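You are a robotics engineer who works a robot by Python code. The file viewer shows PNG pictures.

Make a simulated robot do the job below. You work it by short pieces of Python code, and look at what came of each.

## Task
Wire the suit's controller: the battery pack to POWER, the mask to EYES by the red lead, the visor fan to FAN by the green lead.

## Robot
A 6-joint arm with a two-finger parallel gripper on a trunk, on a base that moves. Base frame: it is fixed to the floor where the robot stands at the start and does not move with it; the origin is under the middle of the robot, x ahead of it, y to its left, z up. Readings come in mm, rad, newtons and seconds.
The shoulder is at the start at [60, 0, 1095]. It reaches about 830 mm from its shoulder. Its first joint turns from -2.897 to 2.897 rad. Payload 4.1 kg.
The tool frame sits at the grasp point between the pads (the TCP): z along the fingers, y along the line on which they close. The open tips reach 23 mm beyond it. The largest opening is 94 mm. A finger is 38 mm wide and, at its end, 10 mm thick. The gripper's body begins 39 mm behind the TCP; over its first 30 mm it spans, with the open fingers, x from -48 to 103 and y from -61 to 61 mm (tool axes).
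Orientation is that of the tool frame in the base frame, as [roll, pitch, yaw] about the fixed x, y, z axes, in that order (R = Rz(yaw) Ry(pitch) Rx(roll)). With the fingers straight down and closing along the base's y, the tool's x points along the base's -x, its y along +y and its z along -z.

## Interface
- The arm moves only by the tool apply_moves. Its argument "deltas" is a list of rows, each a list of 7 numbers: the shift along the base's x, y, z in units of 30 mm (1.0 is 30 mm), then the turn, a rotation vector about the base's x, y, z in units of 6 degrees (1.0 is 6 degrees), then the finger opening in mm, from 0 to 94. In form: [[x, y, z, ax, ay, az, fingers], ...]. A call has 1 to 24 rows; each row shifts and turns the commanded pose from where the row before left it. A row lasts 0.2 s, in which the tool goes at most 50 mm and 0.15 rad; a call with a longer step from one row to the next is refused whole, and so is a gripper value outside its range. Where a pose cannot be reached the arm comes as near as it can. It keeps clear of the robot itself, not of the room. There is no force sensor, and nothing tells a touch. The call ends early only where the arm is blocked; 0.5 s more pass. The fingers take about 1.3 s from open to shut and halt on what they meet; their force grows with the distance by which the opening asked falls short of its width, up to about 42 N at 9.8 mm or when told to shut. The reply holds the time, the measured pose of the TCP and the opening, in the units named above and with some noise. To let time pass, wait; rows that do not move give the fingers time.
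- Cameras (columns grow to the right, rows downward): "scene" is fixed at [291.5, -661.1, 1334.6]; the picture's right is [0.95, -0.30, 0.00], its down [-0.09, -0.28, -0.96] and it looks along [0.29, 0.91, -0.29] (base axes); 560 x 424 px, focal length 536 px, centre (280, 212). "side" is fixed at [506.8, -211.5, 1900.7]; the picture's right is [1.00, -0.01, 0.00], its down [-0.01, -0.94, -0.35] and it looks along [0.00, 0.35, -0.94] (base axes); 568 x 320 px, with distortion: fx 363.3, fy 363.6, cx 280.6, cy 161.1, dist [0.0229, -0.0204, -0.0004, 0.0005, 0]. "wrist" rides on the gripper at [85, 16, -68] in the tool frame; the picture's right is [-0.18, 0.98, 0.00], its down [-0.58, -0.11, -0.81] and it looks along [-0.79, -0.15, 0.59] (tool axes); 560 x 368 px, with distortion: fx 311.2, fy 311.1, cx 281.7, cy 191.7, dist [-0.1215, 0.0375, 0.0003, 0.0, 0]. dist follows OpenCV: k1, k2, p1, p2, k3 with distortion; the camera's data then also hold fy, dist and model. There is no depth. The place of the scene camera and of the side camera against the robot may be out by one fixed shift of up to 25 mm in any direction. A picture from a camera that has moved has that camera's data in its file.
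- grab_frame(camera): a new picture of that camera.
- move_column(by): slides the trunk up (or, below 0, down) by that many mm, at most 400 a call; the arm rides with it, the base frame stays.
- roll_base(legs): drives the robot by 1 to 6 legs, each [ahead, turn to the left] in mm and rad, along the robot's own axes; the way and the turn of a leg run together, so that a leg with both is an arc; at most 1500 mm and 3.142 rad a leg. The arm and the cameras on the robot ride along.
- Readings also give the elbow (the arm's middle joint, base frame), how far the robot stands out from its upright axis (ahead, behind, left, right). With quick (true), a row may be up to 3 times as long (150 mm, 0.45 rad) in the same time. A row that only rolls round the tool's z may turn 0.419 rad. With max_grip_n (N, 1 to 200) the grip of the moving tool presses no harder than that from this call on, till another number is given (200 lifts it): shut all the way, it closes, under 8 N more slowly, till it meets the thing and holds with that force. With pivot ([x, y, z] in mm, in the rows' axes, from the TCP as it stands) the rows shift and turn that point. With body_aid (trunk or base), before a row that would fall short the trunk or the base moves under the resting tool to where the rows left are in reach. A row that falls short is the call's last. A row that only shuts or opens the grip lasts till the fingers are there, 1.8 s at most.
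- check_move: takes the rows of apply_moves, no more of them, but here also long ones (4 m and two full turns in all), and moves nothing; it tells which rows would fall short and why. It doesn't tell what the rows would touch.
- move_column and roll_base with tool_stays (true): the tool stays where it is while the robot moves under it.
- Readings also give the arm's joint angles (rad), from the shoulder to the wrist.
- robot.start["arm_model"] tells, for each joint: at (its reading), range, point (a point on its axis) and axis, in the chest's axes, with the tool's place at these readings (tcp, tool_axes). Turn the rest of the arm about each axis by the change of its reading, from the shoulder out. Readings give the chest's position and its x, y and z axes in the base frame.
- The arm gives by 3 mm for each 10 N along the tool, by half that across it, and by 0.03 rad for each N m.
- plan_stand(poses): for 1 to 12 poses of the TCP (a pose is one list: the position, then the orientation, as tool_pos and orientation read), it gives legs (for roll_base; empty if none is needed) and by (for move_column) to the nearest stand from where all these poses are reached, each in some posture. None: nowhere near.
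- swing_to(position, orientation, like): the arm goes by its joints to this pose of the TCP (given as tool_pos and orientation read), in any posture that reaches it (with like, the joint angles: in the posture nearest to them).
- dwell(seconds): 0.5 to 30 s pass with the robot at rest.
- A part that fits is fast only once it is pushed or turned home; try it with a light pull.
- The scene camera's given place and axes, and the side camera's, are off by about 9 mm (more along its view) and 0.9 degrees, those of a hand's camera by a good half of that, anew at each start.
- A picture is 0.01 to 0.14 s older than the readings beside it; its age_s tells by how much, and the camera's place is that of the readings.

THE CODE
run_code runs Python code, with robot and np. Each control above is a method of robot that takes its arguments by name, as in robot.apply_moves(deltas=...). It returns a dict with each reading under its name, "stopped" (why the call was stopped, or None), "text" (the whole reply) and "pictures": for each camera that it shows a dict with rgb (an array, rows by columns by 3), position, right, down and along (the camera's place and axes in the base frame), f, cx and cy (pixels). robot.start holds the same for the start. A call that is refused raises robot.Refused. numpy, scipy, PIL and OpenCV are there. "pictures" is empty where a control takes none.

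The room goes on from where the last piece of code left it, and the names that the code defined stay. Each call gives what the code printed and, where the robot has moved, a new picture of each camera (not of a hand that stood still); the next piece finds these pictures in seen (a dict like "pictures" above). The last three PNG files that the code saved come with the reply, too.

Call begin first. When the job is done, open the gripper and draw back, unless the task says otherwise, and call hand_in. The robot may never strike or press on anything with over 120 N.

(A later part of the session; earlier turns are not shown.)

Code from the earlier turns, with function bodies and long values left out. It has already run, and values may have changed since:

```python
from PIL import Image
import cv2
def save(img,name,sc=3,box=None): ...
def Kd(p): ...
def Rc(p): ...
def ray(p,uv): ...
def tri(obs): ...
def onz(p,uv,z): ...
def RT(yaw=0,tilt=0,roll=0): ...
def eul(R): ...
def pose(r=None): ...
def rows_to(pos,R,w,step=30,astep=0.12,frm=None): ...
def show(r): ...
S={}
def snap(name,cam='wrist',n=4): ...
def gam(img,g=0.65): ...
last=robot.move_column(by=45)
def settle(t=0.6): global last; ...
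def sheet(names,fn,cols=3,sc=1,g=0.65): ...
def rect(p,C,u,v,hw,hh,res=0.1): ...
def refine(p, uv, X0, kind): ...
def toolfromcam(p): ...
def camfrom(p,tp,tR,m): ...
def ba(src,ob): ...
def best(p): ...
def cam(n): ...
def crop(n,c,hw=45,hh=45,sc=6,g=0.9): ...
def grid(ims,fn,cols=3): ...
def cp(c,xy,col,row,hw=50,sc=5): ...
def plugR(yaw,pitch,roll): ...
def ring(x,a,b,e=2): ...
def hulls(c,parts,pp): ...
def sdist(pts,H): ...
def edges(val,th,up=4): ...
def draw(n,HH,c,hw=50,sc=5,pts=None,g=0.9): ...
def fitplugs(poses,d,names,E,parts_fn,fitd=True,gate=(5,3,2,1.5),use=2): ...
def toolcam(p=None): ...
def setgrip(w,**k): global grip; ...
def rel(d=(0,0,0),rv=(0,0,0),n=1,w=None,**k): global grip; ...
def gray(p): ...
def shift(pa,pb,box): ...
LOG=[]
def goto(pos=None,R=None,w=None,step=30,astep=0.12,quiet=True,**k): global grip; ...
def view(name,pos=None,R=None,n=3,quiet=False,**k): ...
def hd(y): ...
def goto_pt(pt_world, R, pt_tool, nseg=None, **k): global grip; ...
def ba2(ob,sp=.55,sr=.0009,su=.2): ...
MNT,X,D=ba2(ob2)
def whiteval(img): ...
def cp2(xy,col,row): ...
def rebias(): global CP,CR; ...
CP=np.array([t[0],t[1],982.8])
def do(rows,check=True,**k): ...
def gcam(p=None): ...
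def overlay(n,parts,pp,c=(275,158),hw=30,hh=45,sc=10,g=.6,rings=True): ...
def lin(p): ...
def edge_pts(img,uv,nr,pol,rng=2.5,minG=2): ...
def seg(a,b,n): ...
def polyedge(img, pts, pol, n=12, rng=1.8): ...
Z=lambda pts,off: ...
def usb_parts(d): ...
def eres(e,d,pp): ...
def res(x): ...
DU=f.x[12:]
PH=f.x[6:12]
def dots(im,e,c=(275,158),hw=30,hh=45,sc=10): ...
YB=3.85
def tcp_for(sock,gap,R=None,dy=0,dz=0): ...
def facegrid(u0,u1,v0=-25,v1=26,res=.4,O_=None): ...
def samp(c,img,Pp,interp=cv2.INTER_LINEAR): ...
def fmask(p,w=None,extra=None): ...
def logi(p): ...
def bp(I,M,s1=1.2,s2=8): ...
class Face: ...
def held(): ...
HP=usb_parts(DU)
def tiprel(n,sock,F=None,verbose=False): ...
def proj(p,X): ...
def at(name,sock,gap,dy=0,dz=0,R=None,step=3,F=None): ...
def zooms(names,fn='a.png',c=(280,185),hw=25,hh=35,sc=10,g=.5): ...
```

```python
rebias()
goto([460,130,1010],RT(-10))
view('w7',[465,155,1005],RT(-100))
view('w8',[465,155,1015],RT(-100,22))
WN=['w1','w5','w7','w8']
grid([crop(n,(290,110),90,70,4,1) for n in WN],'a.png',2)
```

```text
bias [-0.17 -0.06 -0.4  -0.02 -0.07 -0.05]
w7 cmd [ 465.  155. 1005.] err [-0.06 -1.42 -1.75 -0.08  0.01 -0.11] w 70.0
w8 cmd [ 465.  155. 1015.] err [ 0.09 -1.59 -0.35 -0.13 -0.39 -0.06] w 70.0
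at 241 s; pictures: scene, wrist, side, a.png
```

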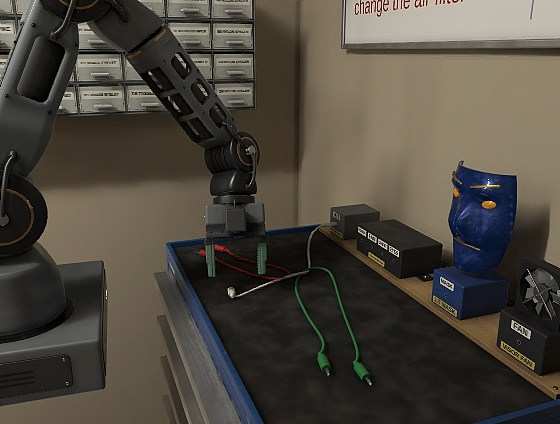

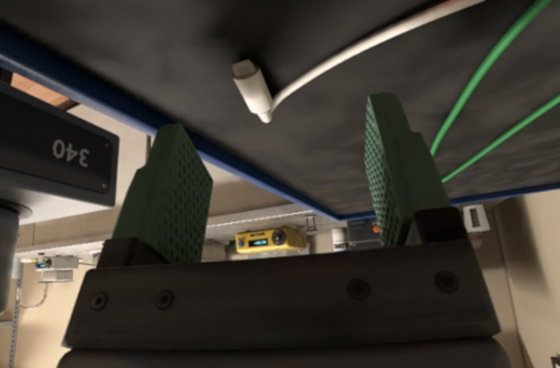

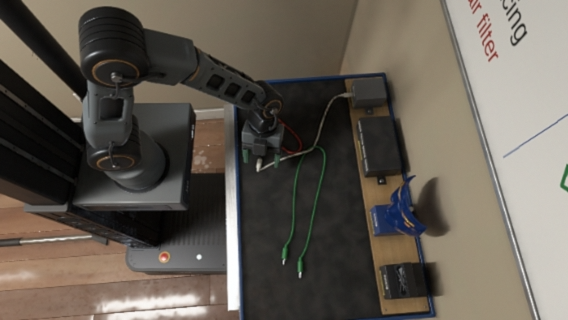

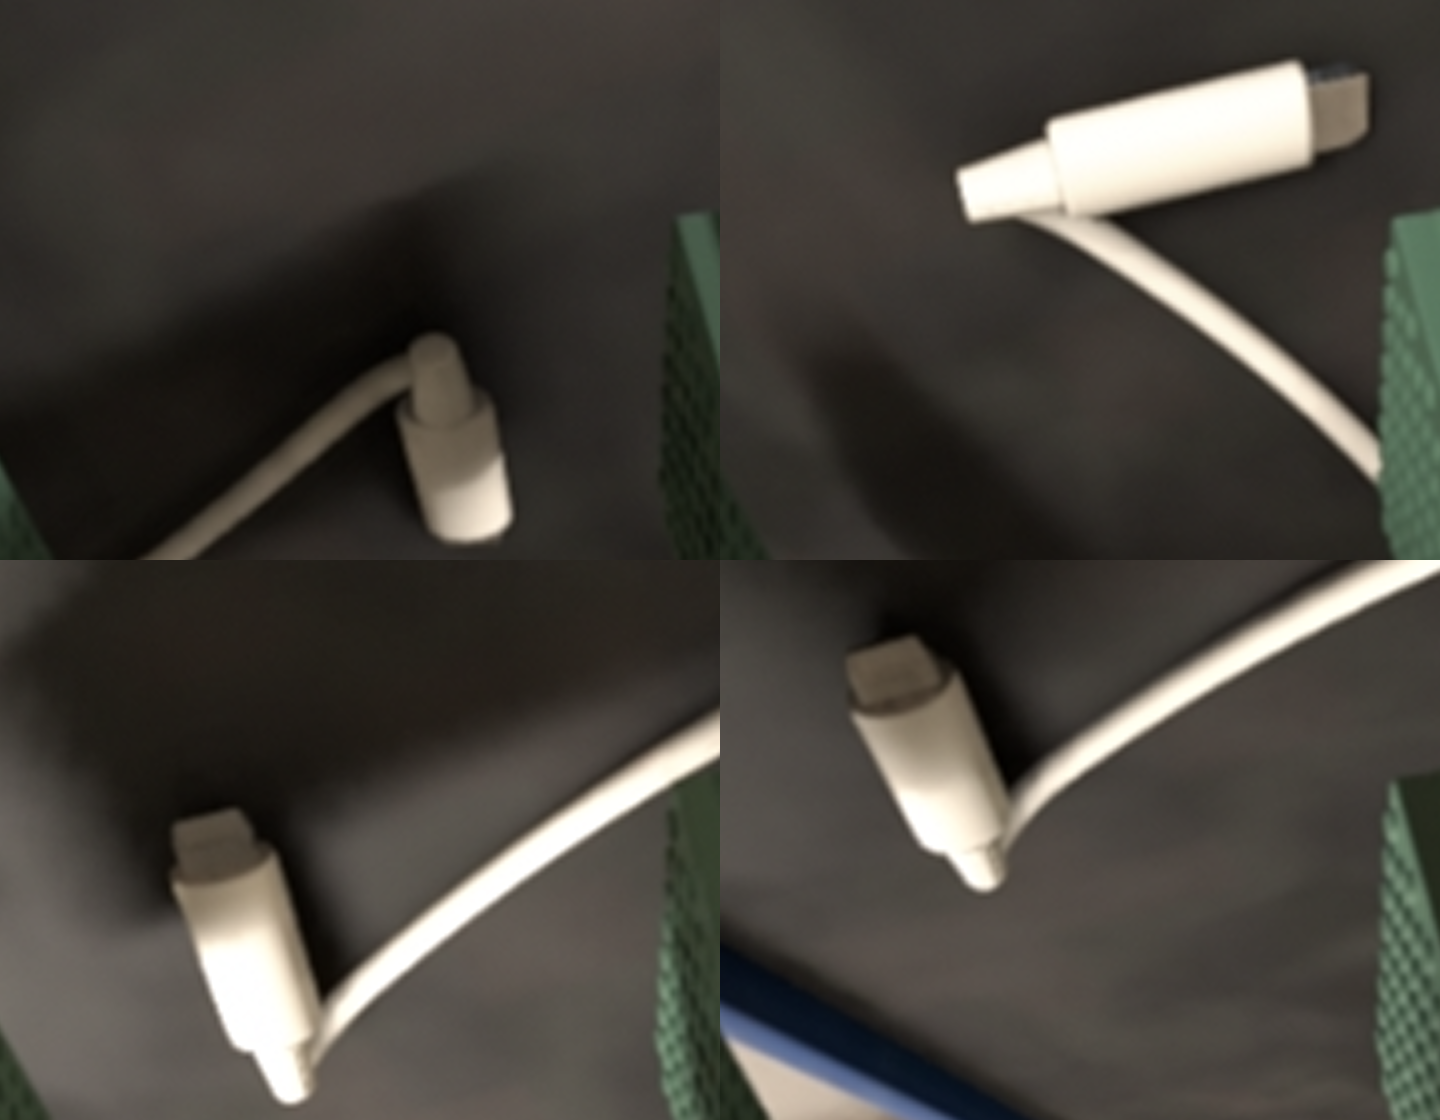

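```python
c4=lambda xy,i:(290-90+(xy[0]-(i%2)*720)/4,110-70+(xy[1]-(i//2)*560)/4)
print('tail',tri([(cam('w1'),c4((432,352),0)),(cam('w5'),c4((963,196),1)),(cam('w7'),c4((290,1090),2)),(cam('w8'),c4((985,875),3))]))
print('tip',tri([(cam('w5'),c4((1368,103),1)),(cam('w7'),c4((205,820),2)),(cam('w8'),c4((882,650),3))]))
tl=tri([(cam('w1'),c4((432,352),0)),(cam('w5'),c4((963,196),1)),(cam('w7'),c4((290,1090),2)),(cam('w8'),c4((985,875),3))])[0];tp_=tri([(cam('w5'),c4((1368,103),1)),(cam('w7'),c4((205,820),2)),(cam('w8'),c4((882,650),3))])[0]
v=tp_-tl;print(np.linalg.norm(v),np.degrees(np.arctan2(v[1],v[0])),np.degrees(np.arcsin(v[2]/np.linalg.norm(v))))
v/=np.linalg.norm(v)
E={n:edges(whiteval(S[n]['rgb']),.45) for n in WN}
PW,_,sh=fitplugs([[*(tp_-6.5*v),np.degrees(np.arctan2(v[1],v[0])),np.degrees(np.arcsin(v[2])),5]],DU,WN,E,usb_parts,fitd=False,gate=(4,3,2,1.5))
ims=[]
for j,n in enumerate(WN):
    HH=[H+sh[j] for H in hulls(cam(n),usb_parts(DU),PW[0])];ims.append(draw(n,HH,HH[0].mean(0),50,4))
grid(ims,'a.png',4)
```

```text
tail (array([449.7, 122.6, 967.3]), [[0.0, 1.0], [-1.4, 0.7], [0.8, -0.2], [-1.2, -0.8]])
tip (array([456.2, 165. , 964. ]), [[-1.1, 1.9], [-0.1, -0.6], [-1.7, -0.5]])
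43.02208735056913 81.28430340960712 -4.3991815699146155
rms 0.45
[[455.4 158.  963.   81.9  -6.1   8.1]] [25.72  6.11  3.83  2.06 10.47  3.99  2.9   5.69] [[1.3, 0.3], [1.8, -1.1], [0.1, 2.9], [0.2, 0.4]]
at 241 s; pictures: a.png
```

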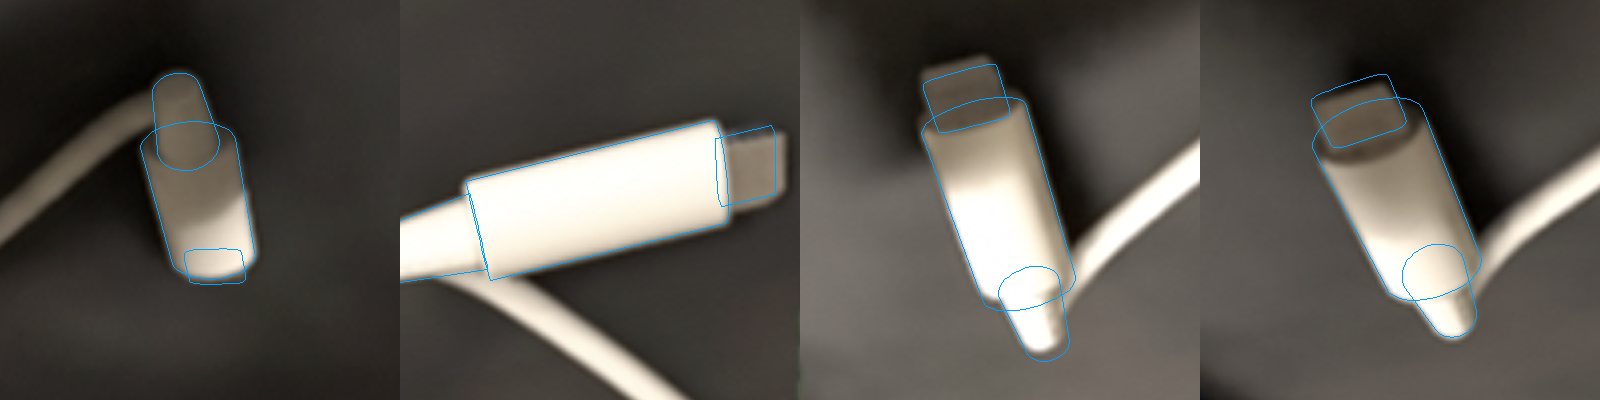

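```python
def topview(c,x0=380,x1=800,y0=-280,y1=430,z=962,res=.6,gridstep=50):
    ys=np.arange(y1,y0,-res);xs=np.arange(x1,x0,-res);Y,X_=np.meshgrid(ys,xs)
    im=gam(samp(c,c['rgb'],np.dstack([X_,Y,np.full_like(X_,z)]),cv2.INTER_CUBIC)).copy()
    for x in range(int(np.ceil(x0/gridstep))*gridstep,x1,gridstep):
        r=int((x1-x)/res);im[r:r+1,::4]=(255,255,0);cv2.putText(im,str(x),(2,r-2),0,.45,(255,255,0),1)
    for y in range(int(np.ceil(y0/gridstep))*gridstep,y1,gridstep):
        r=int((y1-y)/res);im[::4,r:r+1]=(255,255,0);cv2.putText(im,str(y),(r+2,12),0,.45,(255,255,0),1)
    return im
for n,uv in(('v2',(275,103)),('v2',(237,68)),('v2',(250,162)),('v2',(266,32)),('w5',(36,242)),('w5',(53,266))): print(n,uv,onz(cam(n),uv,963).round(),)
Image.fromarray(topview(seen['side'])).save('a.png')
Image.fromarray(topview(cam('w5'),420,540,90,220,res=.15,gridstep=10)).save('b.png')
```

```text
v2 (275, 103) [604. 195. 963.]
v2 (237, 68) [583. 180. 963.]
v2 (250, 162) [639. 173. 963.]
v2 (266, 32) [568. 198. 963.]
w5 (36, 242) [ 521. -125.  963.]
w5 (53, 266) [ 565. -162.  963.]
at 241 s; pictures: a.png, b.png
```

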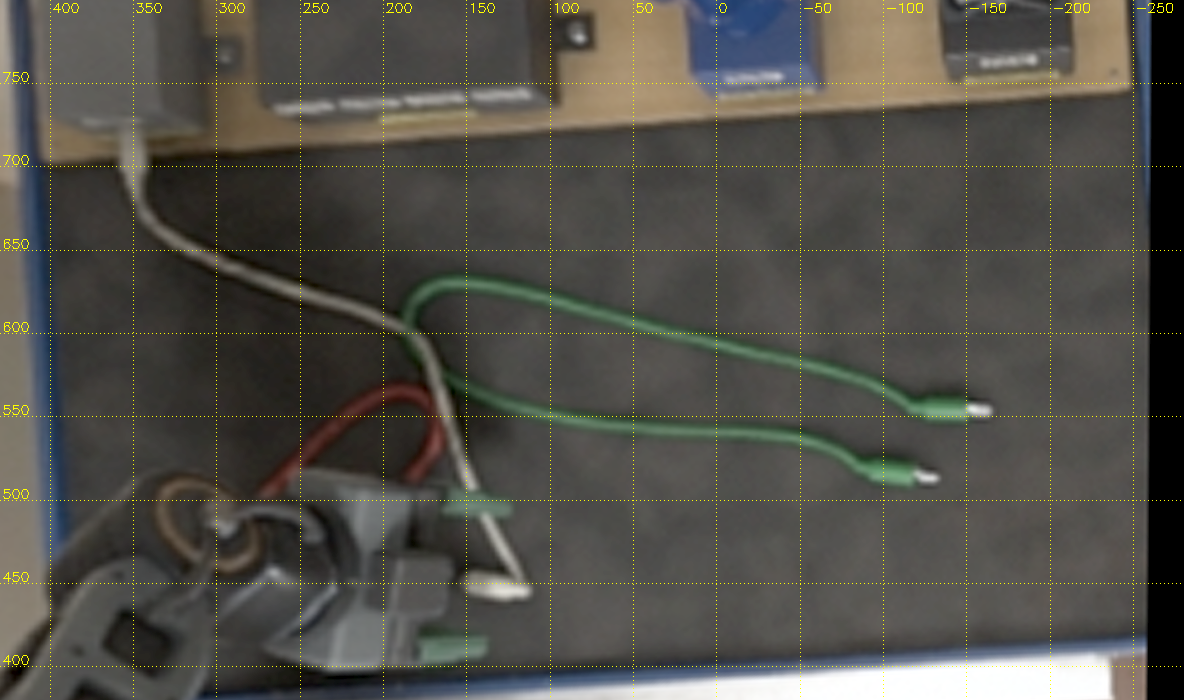

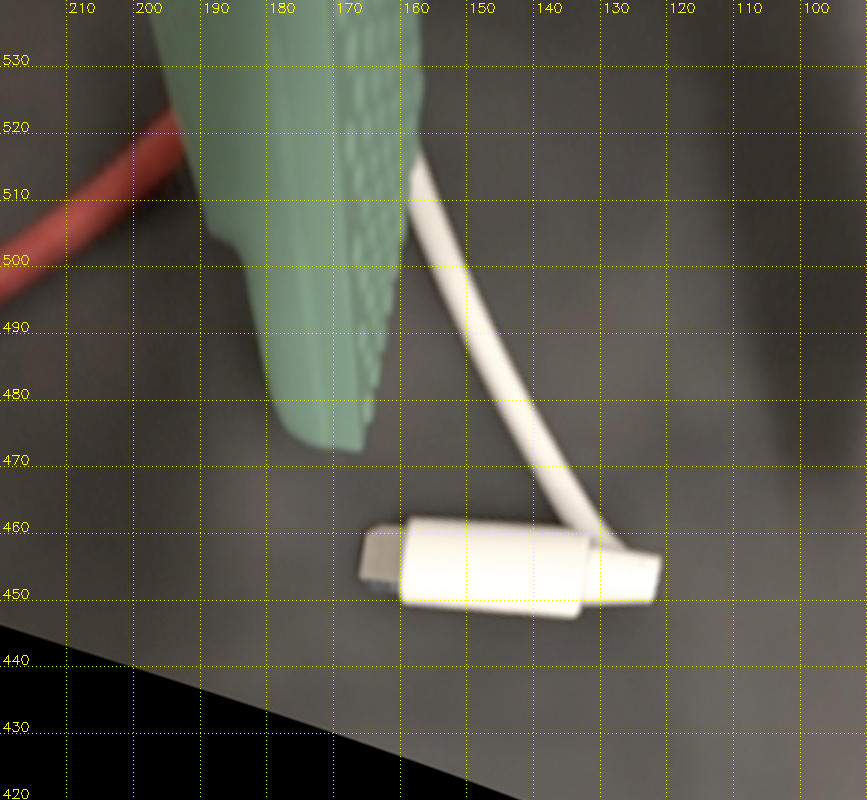

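```python
h=81.7;fr=np.array([455.4,158.4,0]);t=fr+8*hd(h)
goto([t[0],t[1],1005],RT(h-180));setgrip(20,max_grip_n=18);settle(.5);print(last['width'])
view('a0',[t[0],t[1],983.2],step=6)
setgrip(0,max_grip_n=18);view('a1')
view('a2',CP+[0,0,12],step=4)
grid([crop(n,(275,175),60,70,4,.8) for n in('a0','a1','a2')],'a.png',3)
```

```text
20.3
a0 cmd [456.6 166.3 983.2] err [ 0.72 -1.18 -0.38 -0.04 -0.01 -0.38] w 20.2
a1 cmd [456.6 166.3 983.2] err [ 0.5  -1.02 -0.35 -0.01  0.07 -0.32] w 10.7
a2 cmd [456.6 166.3 995.2] err [ 0.77 -1.43  0.35 -0.01  0.07 -0.38] w 10.8
at 252 s; pictures: scene, wrist, side, a.png
```

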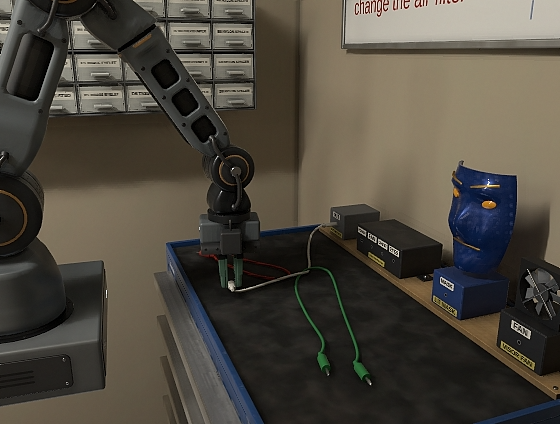

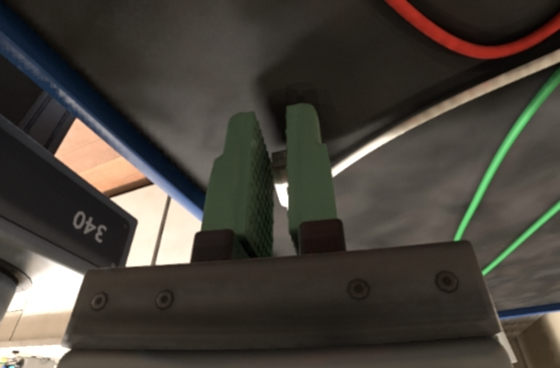

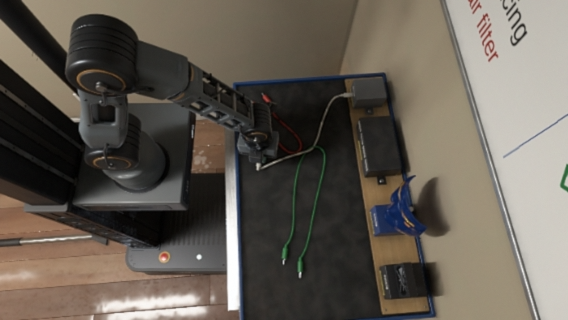

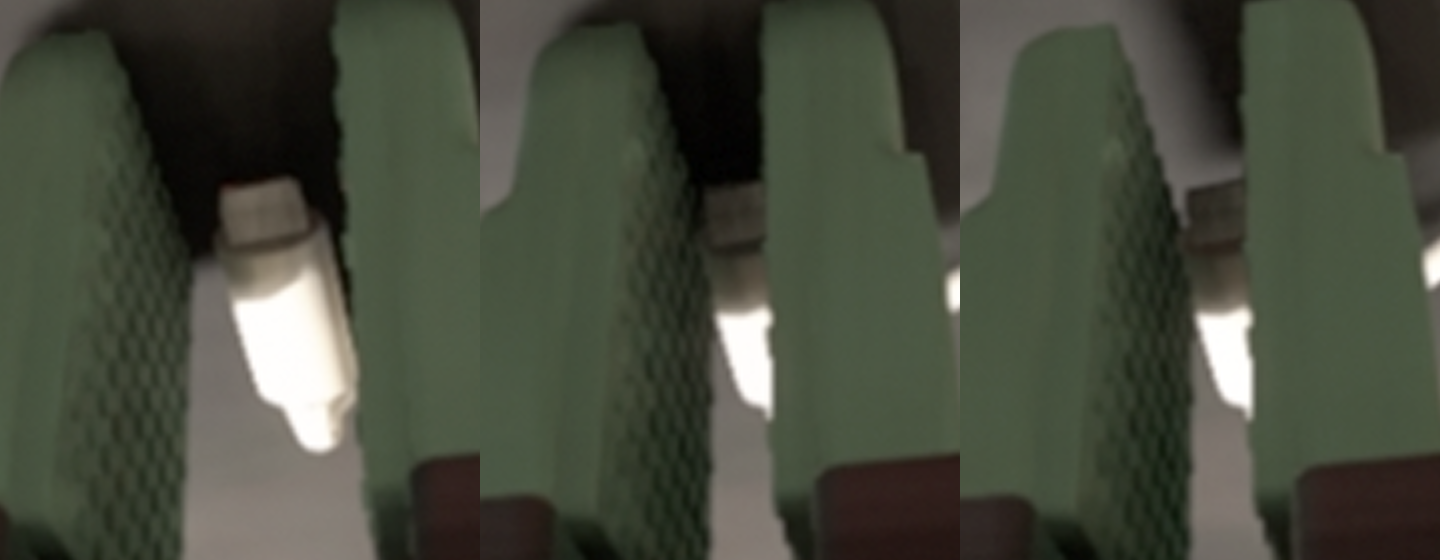

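```python
TL=[-44,0,17]
c1=np.array([604,195,0.])
goto_pt(np.array([458,122,988.]),RT(140-180),TL)
goto_pt(np.array([464,118,988.]),RT(205-180),TL)
for a,hh,z in((225,225,990),(245,245,990),(261,265,985)):
    goto_pt(c1+158*hd(a)+[0,0,z],RT(hh-180),TL,step=15)
view('a3')
print(CP)
Image.fromarray(topview(snap('sd','side'))).save('a.png')
```

```text
a3 cmd [ 575.4   -4.9 1002. ] err [ 0.13 -0.87 -0.66 -0.11 -0.11 -0.2 ] w 10.8
[ 575.44850184   -4.88732453 1002.        ]
at 261 s; pictures: scene, wrist, side, a.png
```

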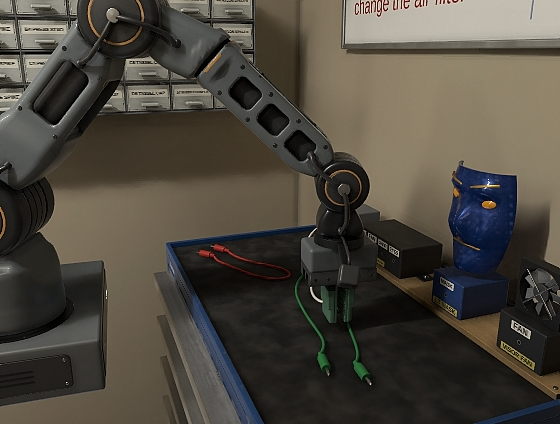

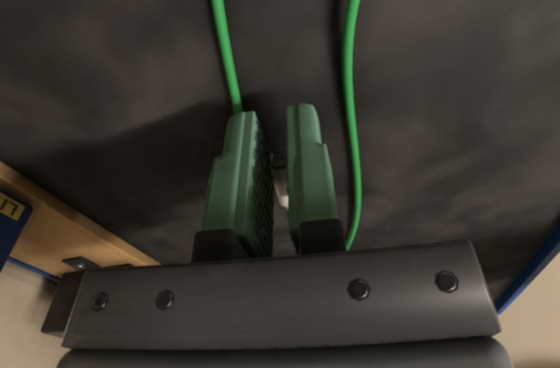

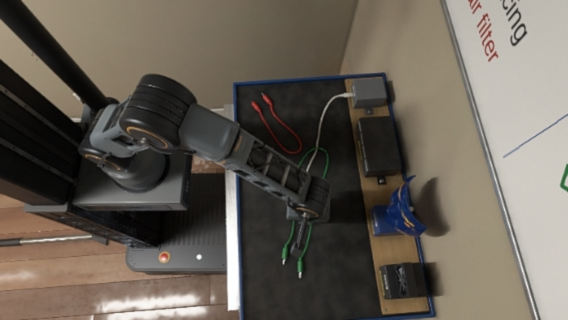

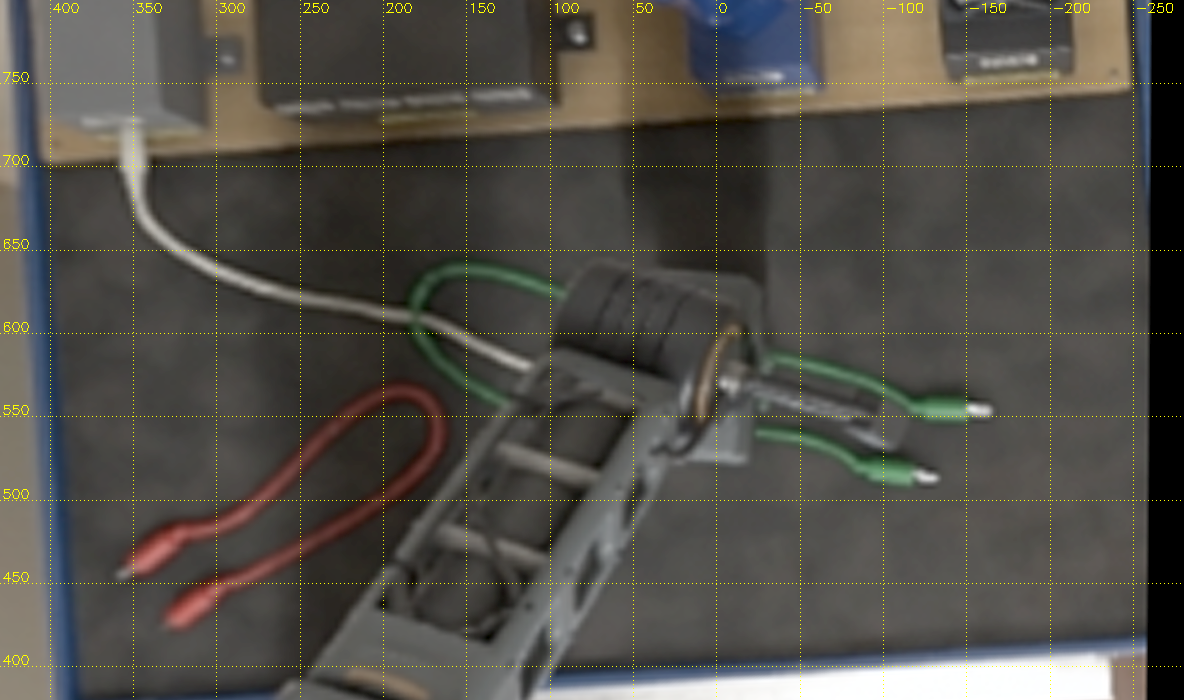

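```python
print(onz(cam('a3'),(233,100),962),onz(cam('a3'),(352,130),962))
goto([573,-5,983.8],step=6);setgrip(18);settle(.5)
goto(CP+[0,0,30],step=10)
view('v1',[570,-10,1015],RT(85),w=70)
view('v2',[600,150,1040],RT(10,-20))
Image.fromarray(np.hstack([topview(cam('v1'),500,680,-80,120,res=.25,gridstep=20),topview(cam('v2'),500,680,60,260,res=.25,gridstep=20)])).save('a.png')
```

```text
[591.97398109 -20.79328883 962.        ] [544.84930431  10.0317482  962.        ]
v1 cmd [ 570.  -10. 1015.] err [ 0.25 -1.41 -0.77 -0.13 -0.13 -0.17] w 70.5
v2 cmd [ 600.  150. 1040.] err [-0.11 -1.93 -0.94 -0.18 -0.2  -0.12] w 70.5
at 270 s; pictures: scene, wrist, side, a.png
```

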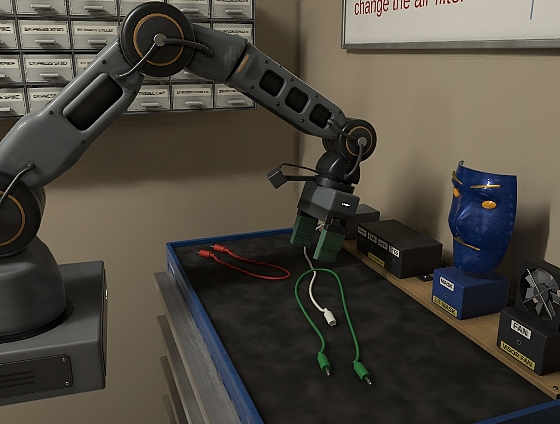

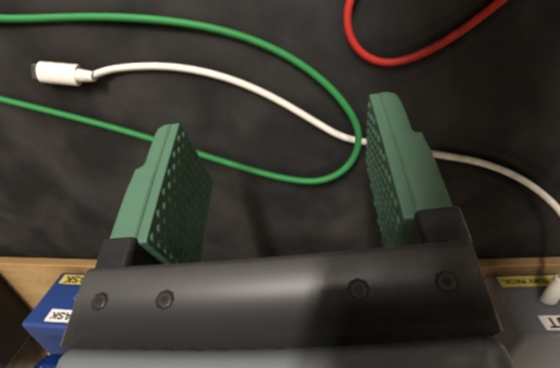

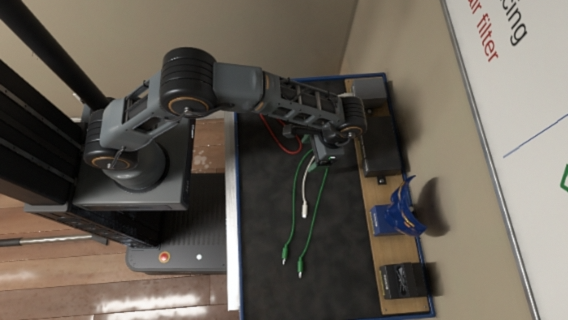

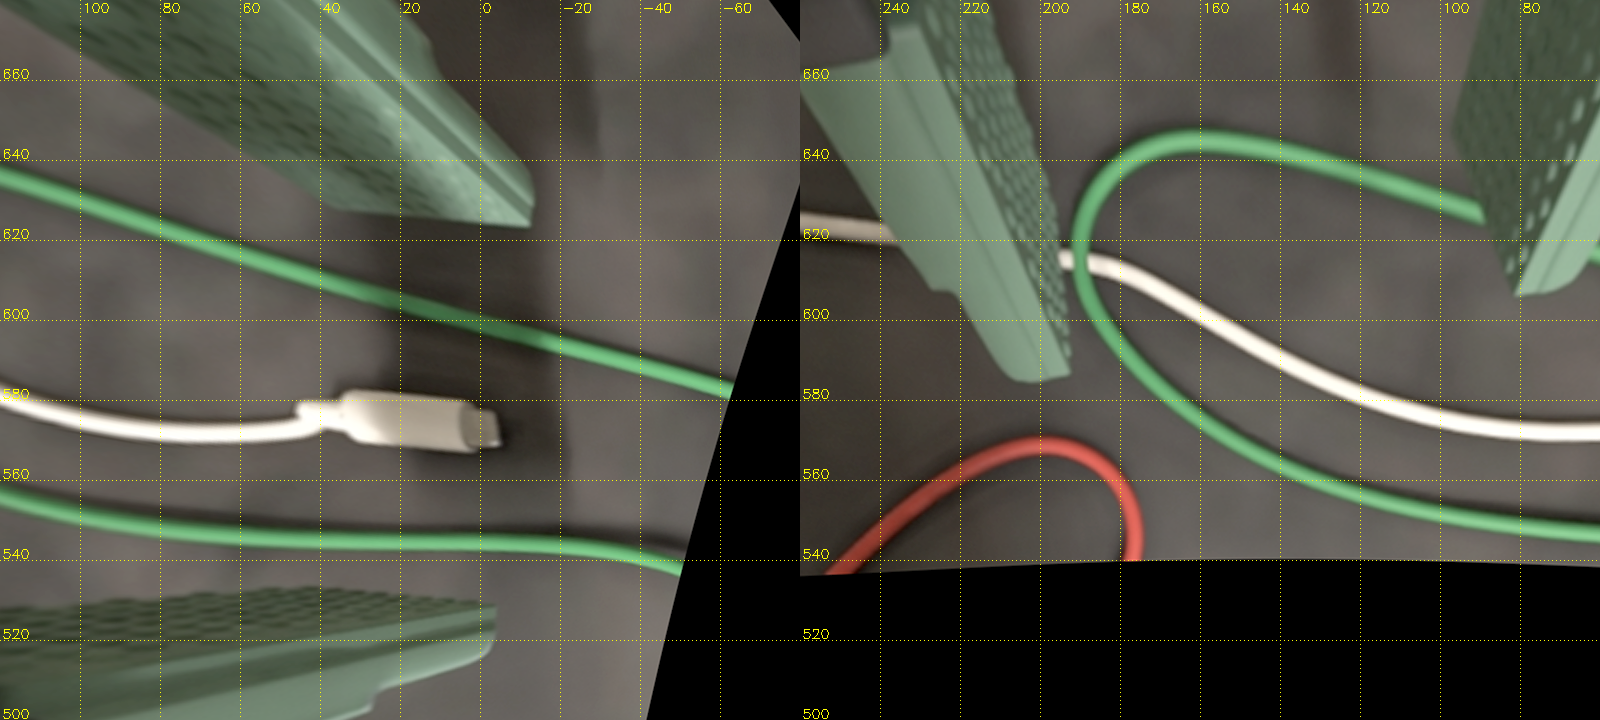

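```python
rebias()
goto([639.5,132,1005],RT(73));setgrip(22);settle(.5)
view('g0',[639.5,132,983.6],step=6)
setgrip(0,max_grip_n=12);view('g1')
goto([634,112,1040],step=12);goto([620,95,1095],step=12)
view('g2')
```

```text
bias [ 0.29 -1.36 -0.61 -0.09 -0.09 -0.22]
g0 cmd [639.5 132.  983.6] err [ 0.13 -0.96  0.17 -0.2  -0.02  0.23] w 22.6
g1 cmd [639.5 132.  983.6] err [ 0.23 -0.73 -0.15 -0.21 -0.03  0.23] w 3.4
g2 cmd [ 620.   95. 1095.] err [-0.62 -0.28  0.91 -0.17 -0.03  0.23] w 3.4
at 284 s; pictures: scene, wrist, side
```

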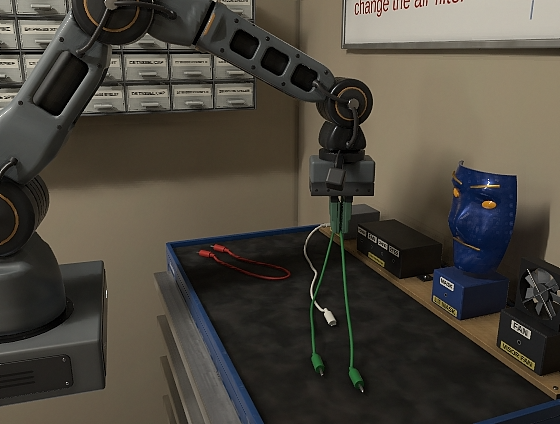

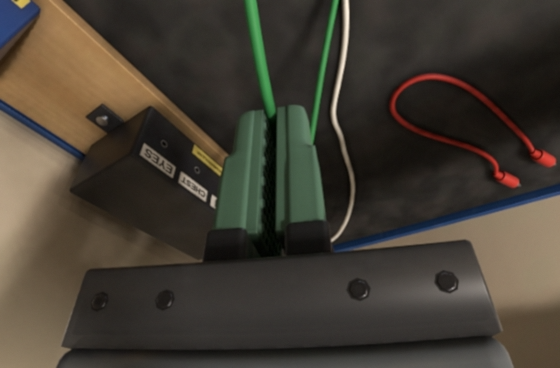

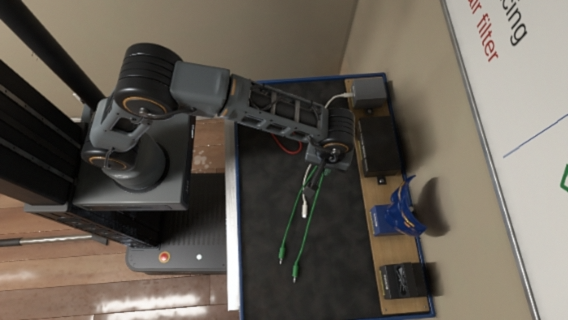

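```python
goto([560,95,1095],RT(88),step=12);goto([505,85,1090],RT(100),step=12)
goto([495,108,1030],RT(102),step=12)
goto([492,118,986],RT(102),step=10)
setgrip(20);settle(.5);goto(CP+[0,0,40],step=12)
goto([560,100,1050],RT(0))
view('w7',[572,-10,1005],RT(-95+180),w=70)
view('w8',[572,-10,1015],RT(-95+180,22))
view('w5',[575,15,1005],RT(-5))
view('w1',[575,25,1005],RT(-95))
WN=['w1','w5','w7','w8']
grid([crop(n,(280,130),90,70,4,1) for n in WN],'a.png',2)
```

```text
w7 cmd [ 572.  -10. 1005.] err [-0.75 -0.96 -0.65  0.11 -0.12 -0.1 ] w 70.1
w8 cmd [ 572.  -10. 1015.] err [-1.02 -0.28 -0.64 -0.03 -0.08 -0.03] w 70.1
w5 cmd [ 575.   15. 1005.] err [ 0.14  0.58  0.35 -0.13 -0.07  0.44] w 70.1
w1 cmd [ 575.   25. 1005.] err [-0.51 -1.35  0.26 -0.13  0.25  0.24] w 70.1
at 308 s; pictures: scene, wrist, side, a.png
```

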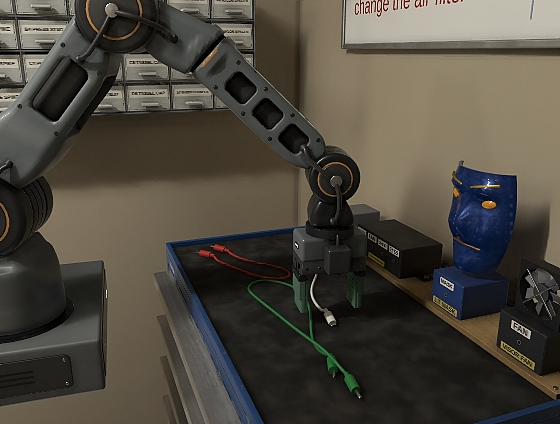

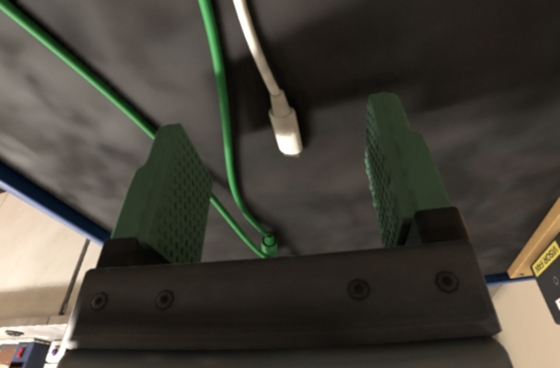

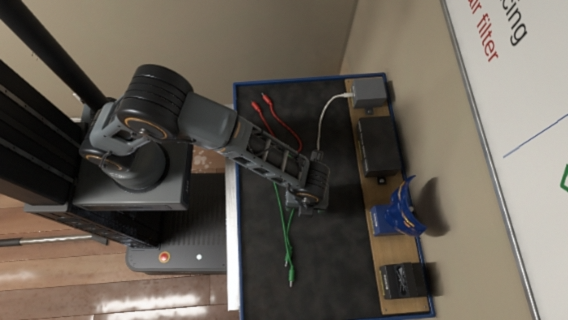

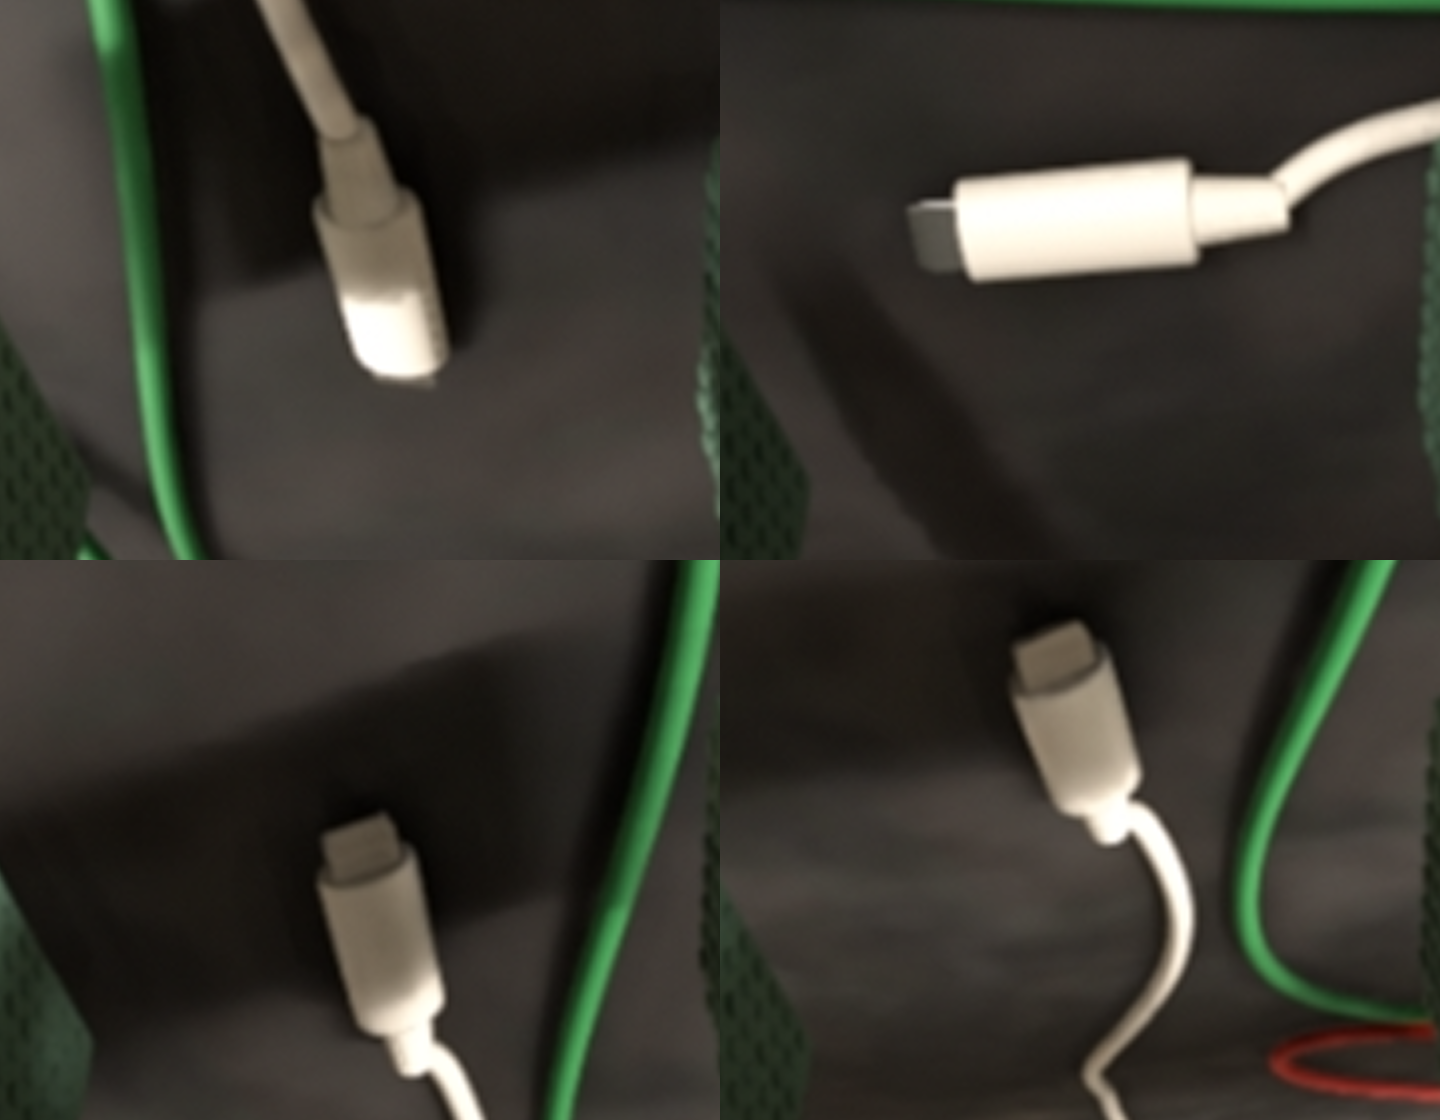

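```python
E={n:edges(whiteval(S[n]['rgb']),.45) for n in WN}
PW,_,sh=fitplugs([[573.5,3,963.2,-95,-3,12]],DU,WN,E,usb_parts,fitd=False,gate=(6,4,3,2,1.5))
ims=[]
for j,n in enumerate(WN):
    HH=[H+sh[j] for H in hulls(cam(n),usb_parts(DU),PW[0])];ims.append(draw(n,HH,HH[0].mean(0),50,4))
grid(ims,'a.png',4)
Image.fromarray(topview(cam('w5'),520,620,-50,90,res=.15,gridstep=10)).save('b.png')
```

```text
rms 0.36
[[574.4   1.4 962.9 -94.4  -4.6  14. ]] [25.72  6.11  3.83  2.06 10.47  3.99  2.9   5.69] [[-0.8, 1.4], [2.4, -0.6], [0.6, 0.8], [2.6, 0.0]]
at 308 s; pictures: a.png, b.png
```

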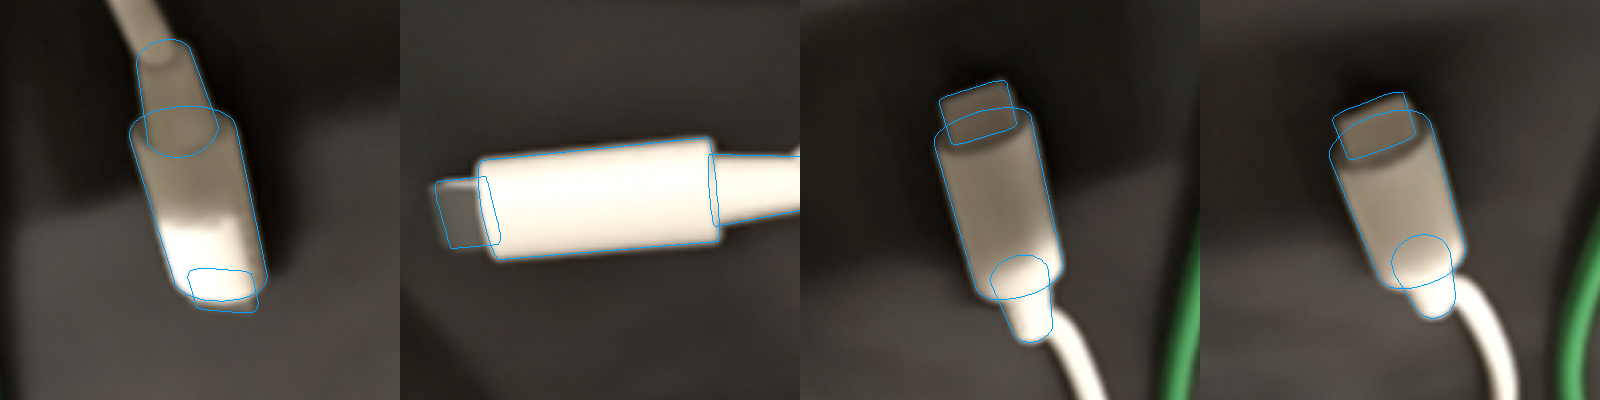

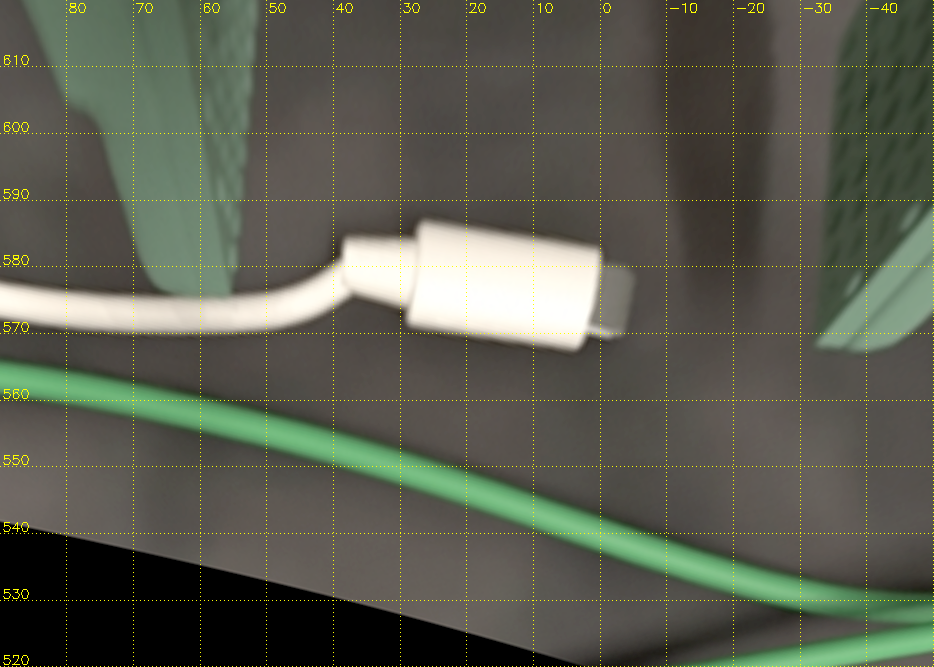

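```python
rebias()
Rg=RT(-94.4,-4);fr=np.array([574.6,1.4,963.0]);t=fr-Rg@np.array([-22.5,0,19.6]);print(t)
goto([t[0],t[1],1003],Rg);setgrip(19,max_grip_n=15);settle(.5)
view('a0',[t[0],t[1],984.0],step=5)
setgrip(0,max_grip_n=15);view('a1')
view('a2',CP+[0,0,8],step=3)
setgrip(0,max_grip_n=28);view('a3',CP+[0,0,10],step=4)
grid([overlay('a0',HP,PH),overlay('a1',HP,PH),overlay('a3',HP,PH)],'a.png',3)
```

```text
bias [-0.34 -0.57  0.04 -0.11 -0.01  0.18]
[576.21708093  22.41584226 984.12177604]
a0 cmd [576.2  22.4 984. ] err [-1.11  0.41  0.26 -0.15 -0.19  0.19] w 18.9
a1 cmd [576.2  22.4 984. ] err [-1.03  0.35 -0.3  -0.07  0.27  0.25] w 10.5
a2 cmd [576.2  22.4 992. ] err [-0.56  0.53 -0.13 -0.07  0.38  0.2 ] w 10.5
a3 cmd [ 576.2   22.4 1002. ] err [-0.3   0.46 -0.84 -0.03  0.25  0.3 ] w 10.2
at 322 s; pictures: scene, wrist, side, a.png
```

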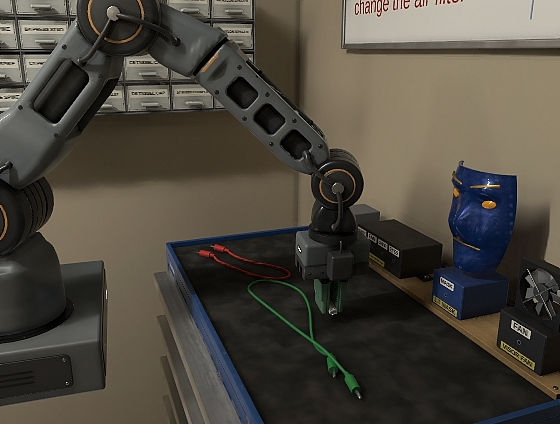

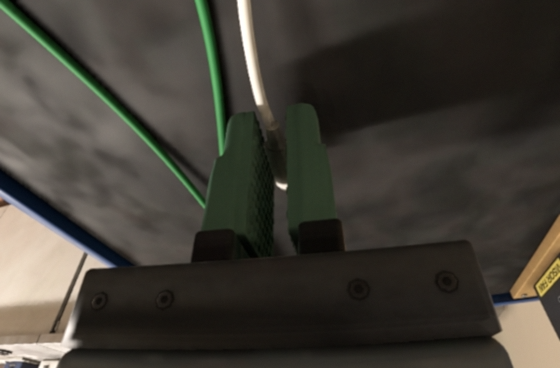

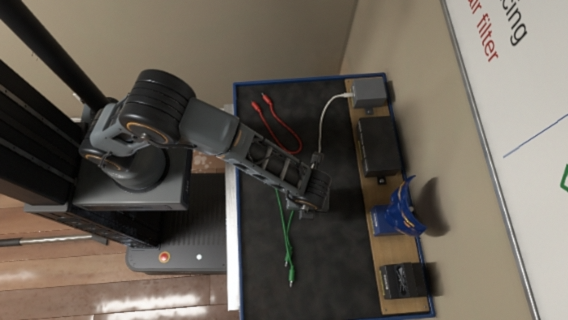

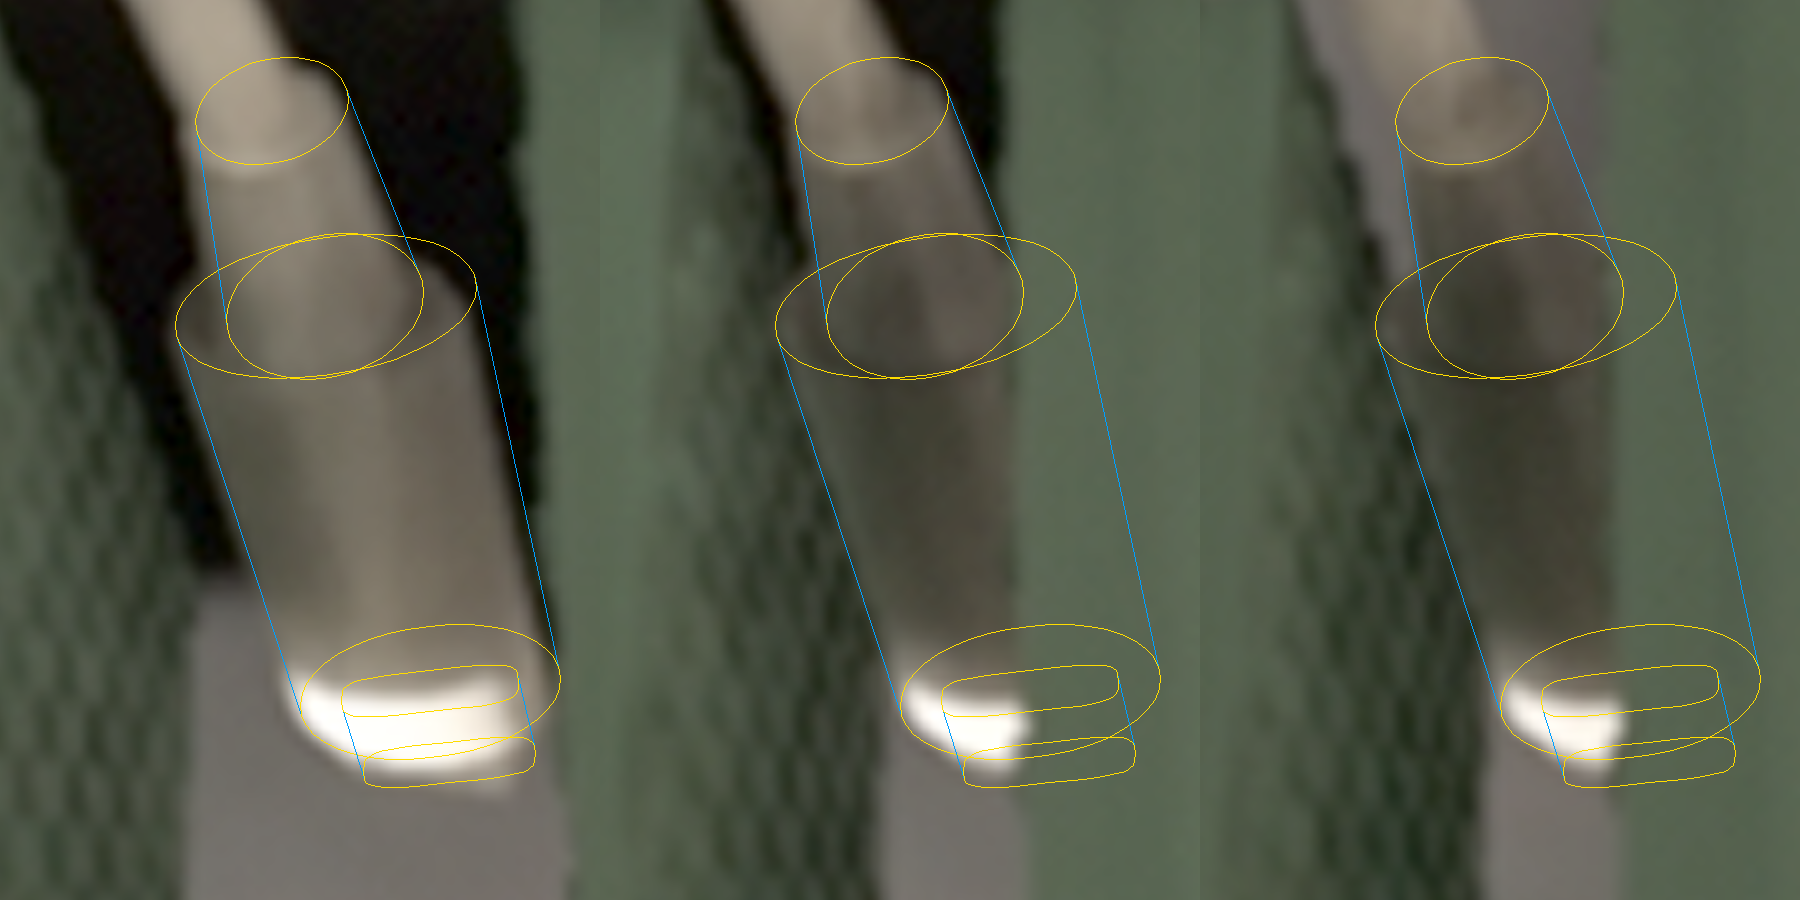

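```python
S['A0']=S['a0'];S['A3']=S['a3']
goto([590,30,1030],RT(-70),step=15)
goto([620,90,1035],RT(-25),step=15)
goto([630,200,1035],RT(4),step=15)
TIP=np.array([21.5+6.8,0,-19.3])
view('j0',tcp_for(X['POWER'],22,RT(YB),0,25),RT(YB),step=15,n=8)
view('j1',tcp_for(X['POWER'],14,RT(YB,0,-15)),RT(YB,0,-15),step=10,n=8)
grid([crop(n,(275,158),30,45,10,.5) for n in('A0','j0','j1')],'a.png',3)
```

```text
j0 cmd [ 676.   230.1 1040.1] err [-1.42  0.32  0.32 -0.22  0.09  0.07] w 10.2
j1 cmd [ 683.6  235.6 1014.4] err [-1.58  0.8  -0.19 -0.34  0.19 -0.04] w 10.0
at 331 s; pictures: scene, wrist, side, a.png
```

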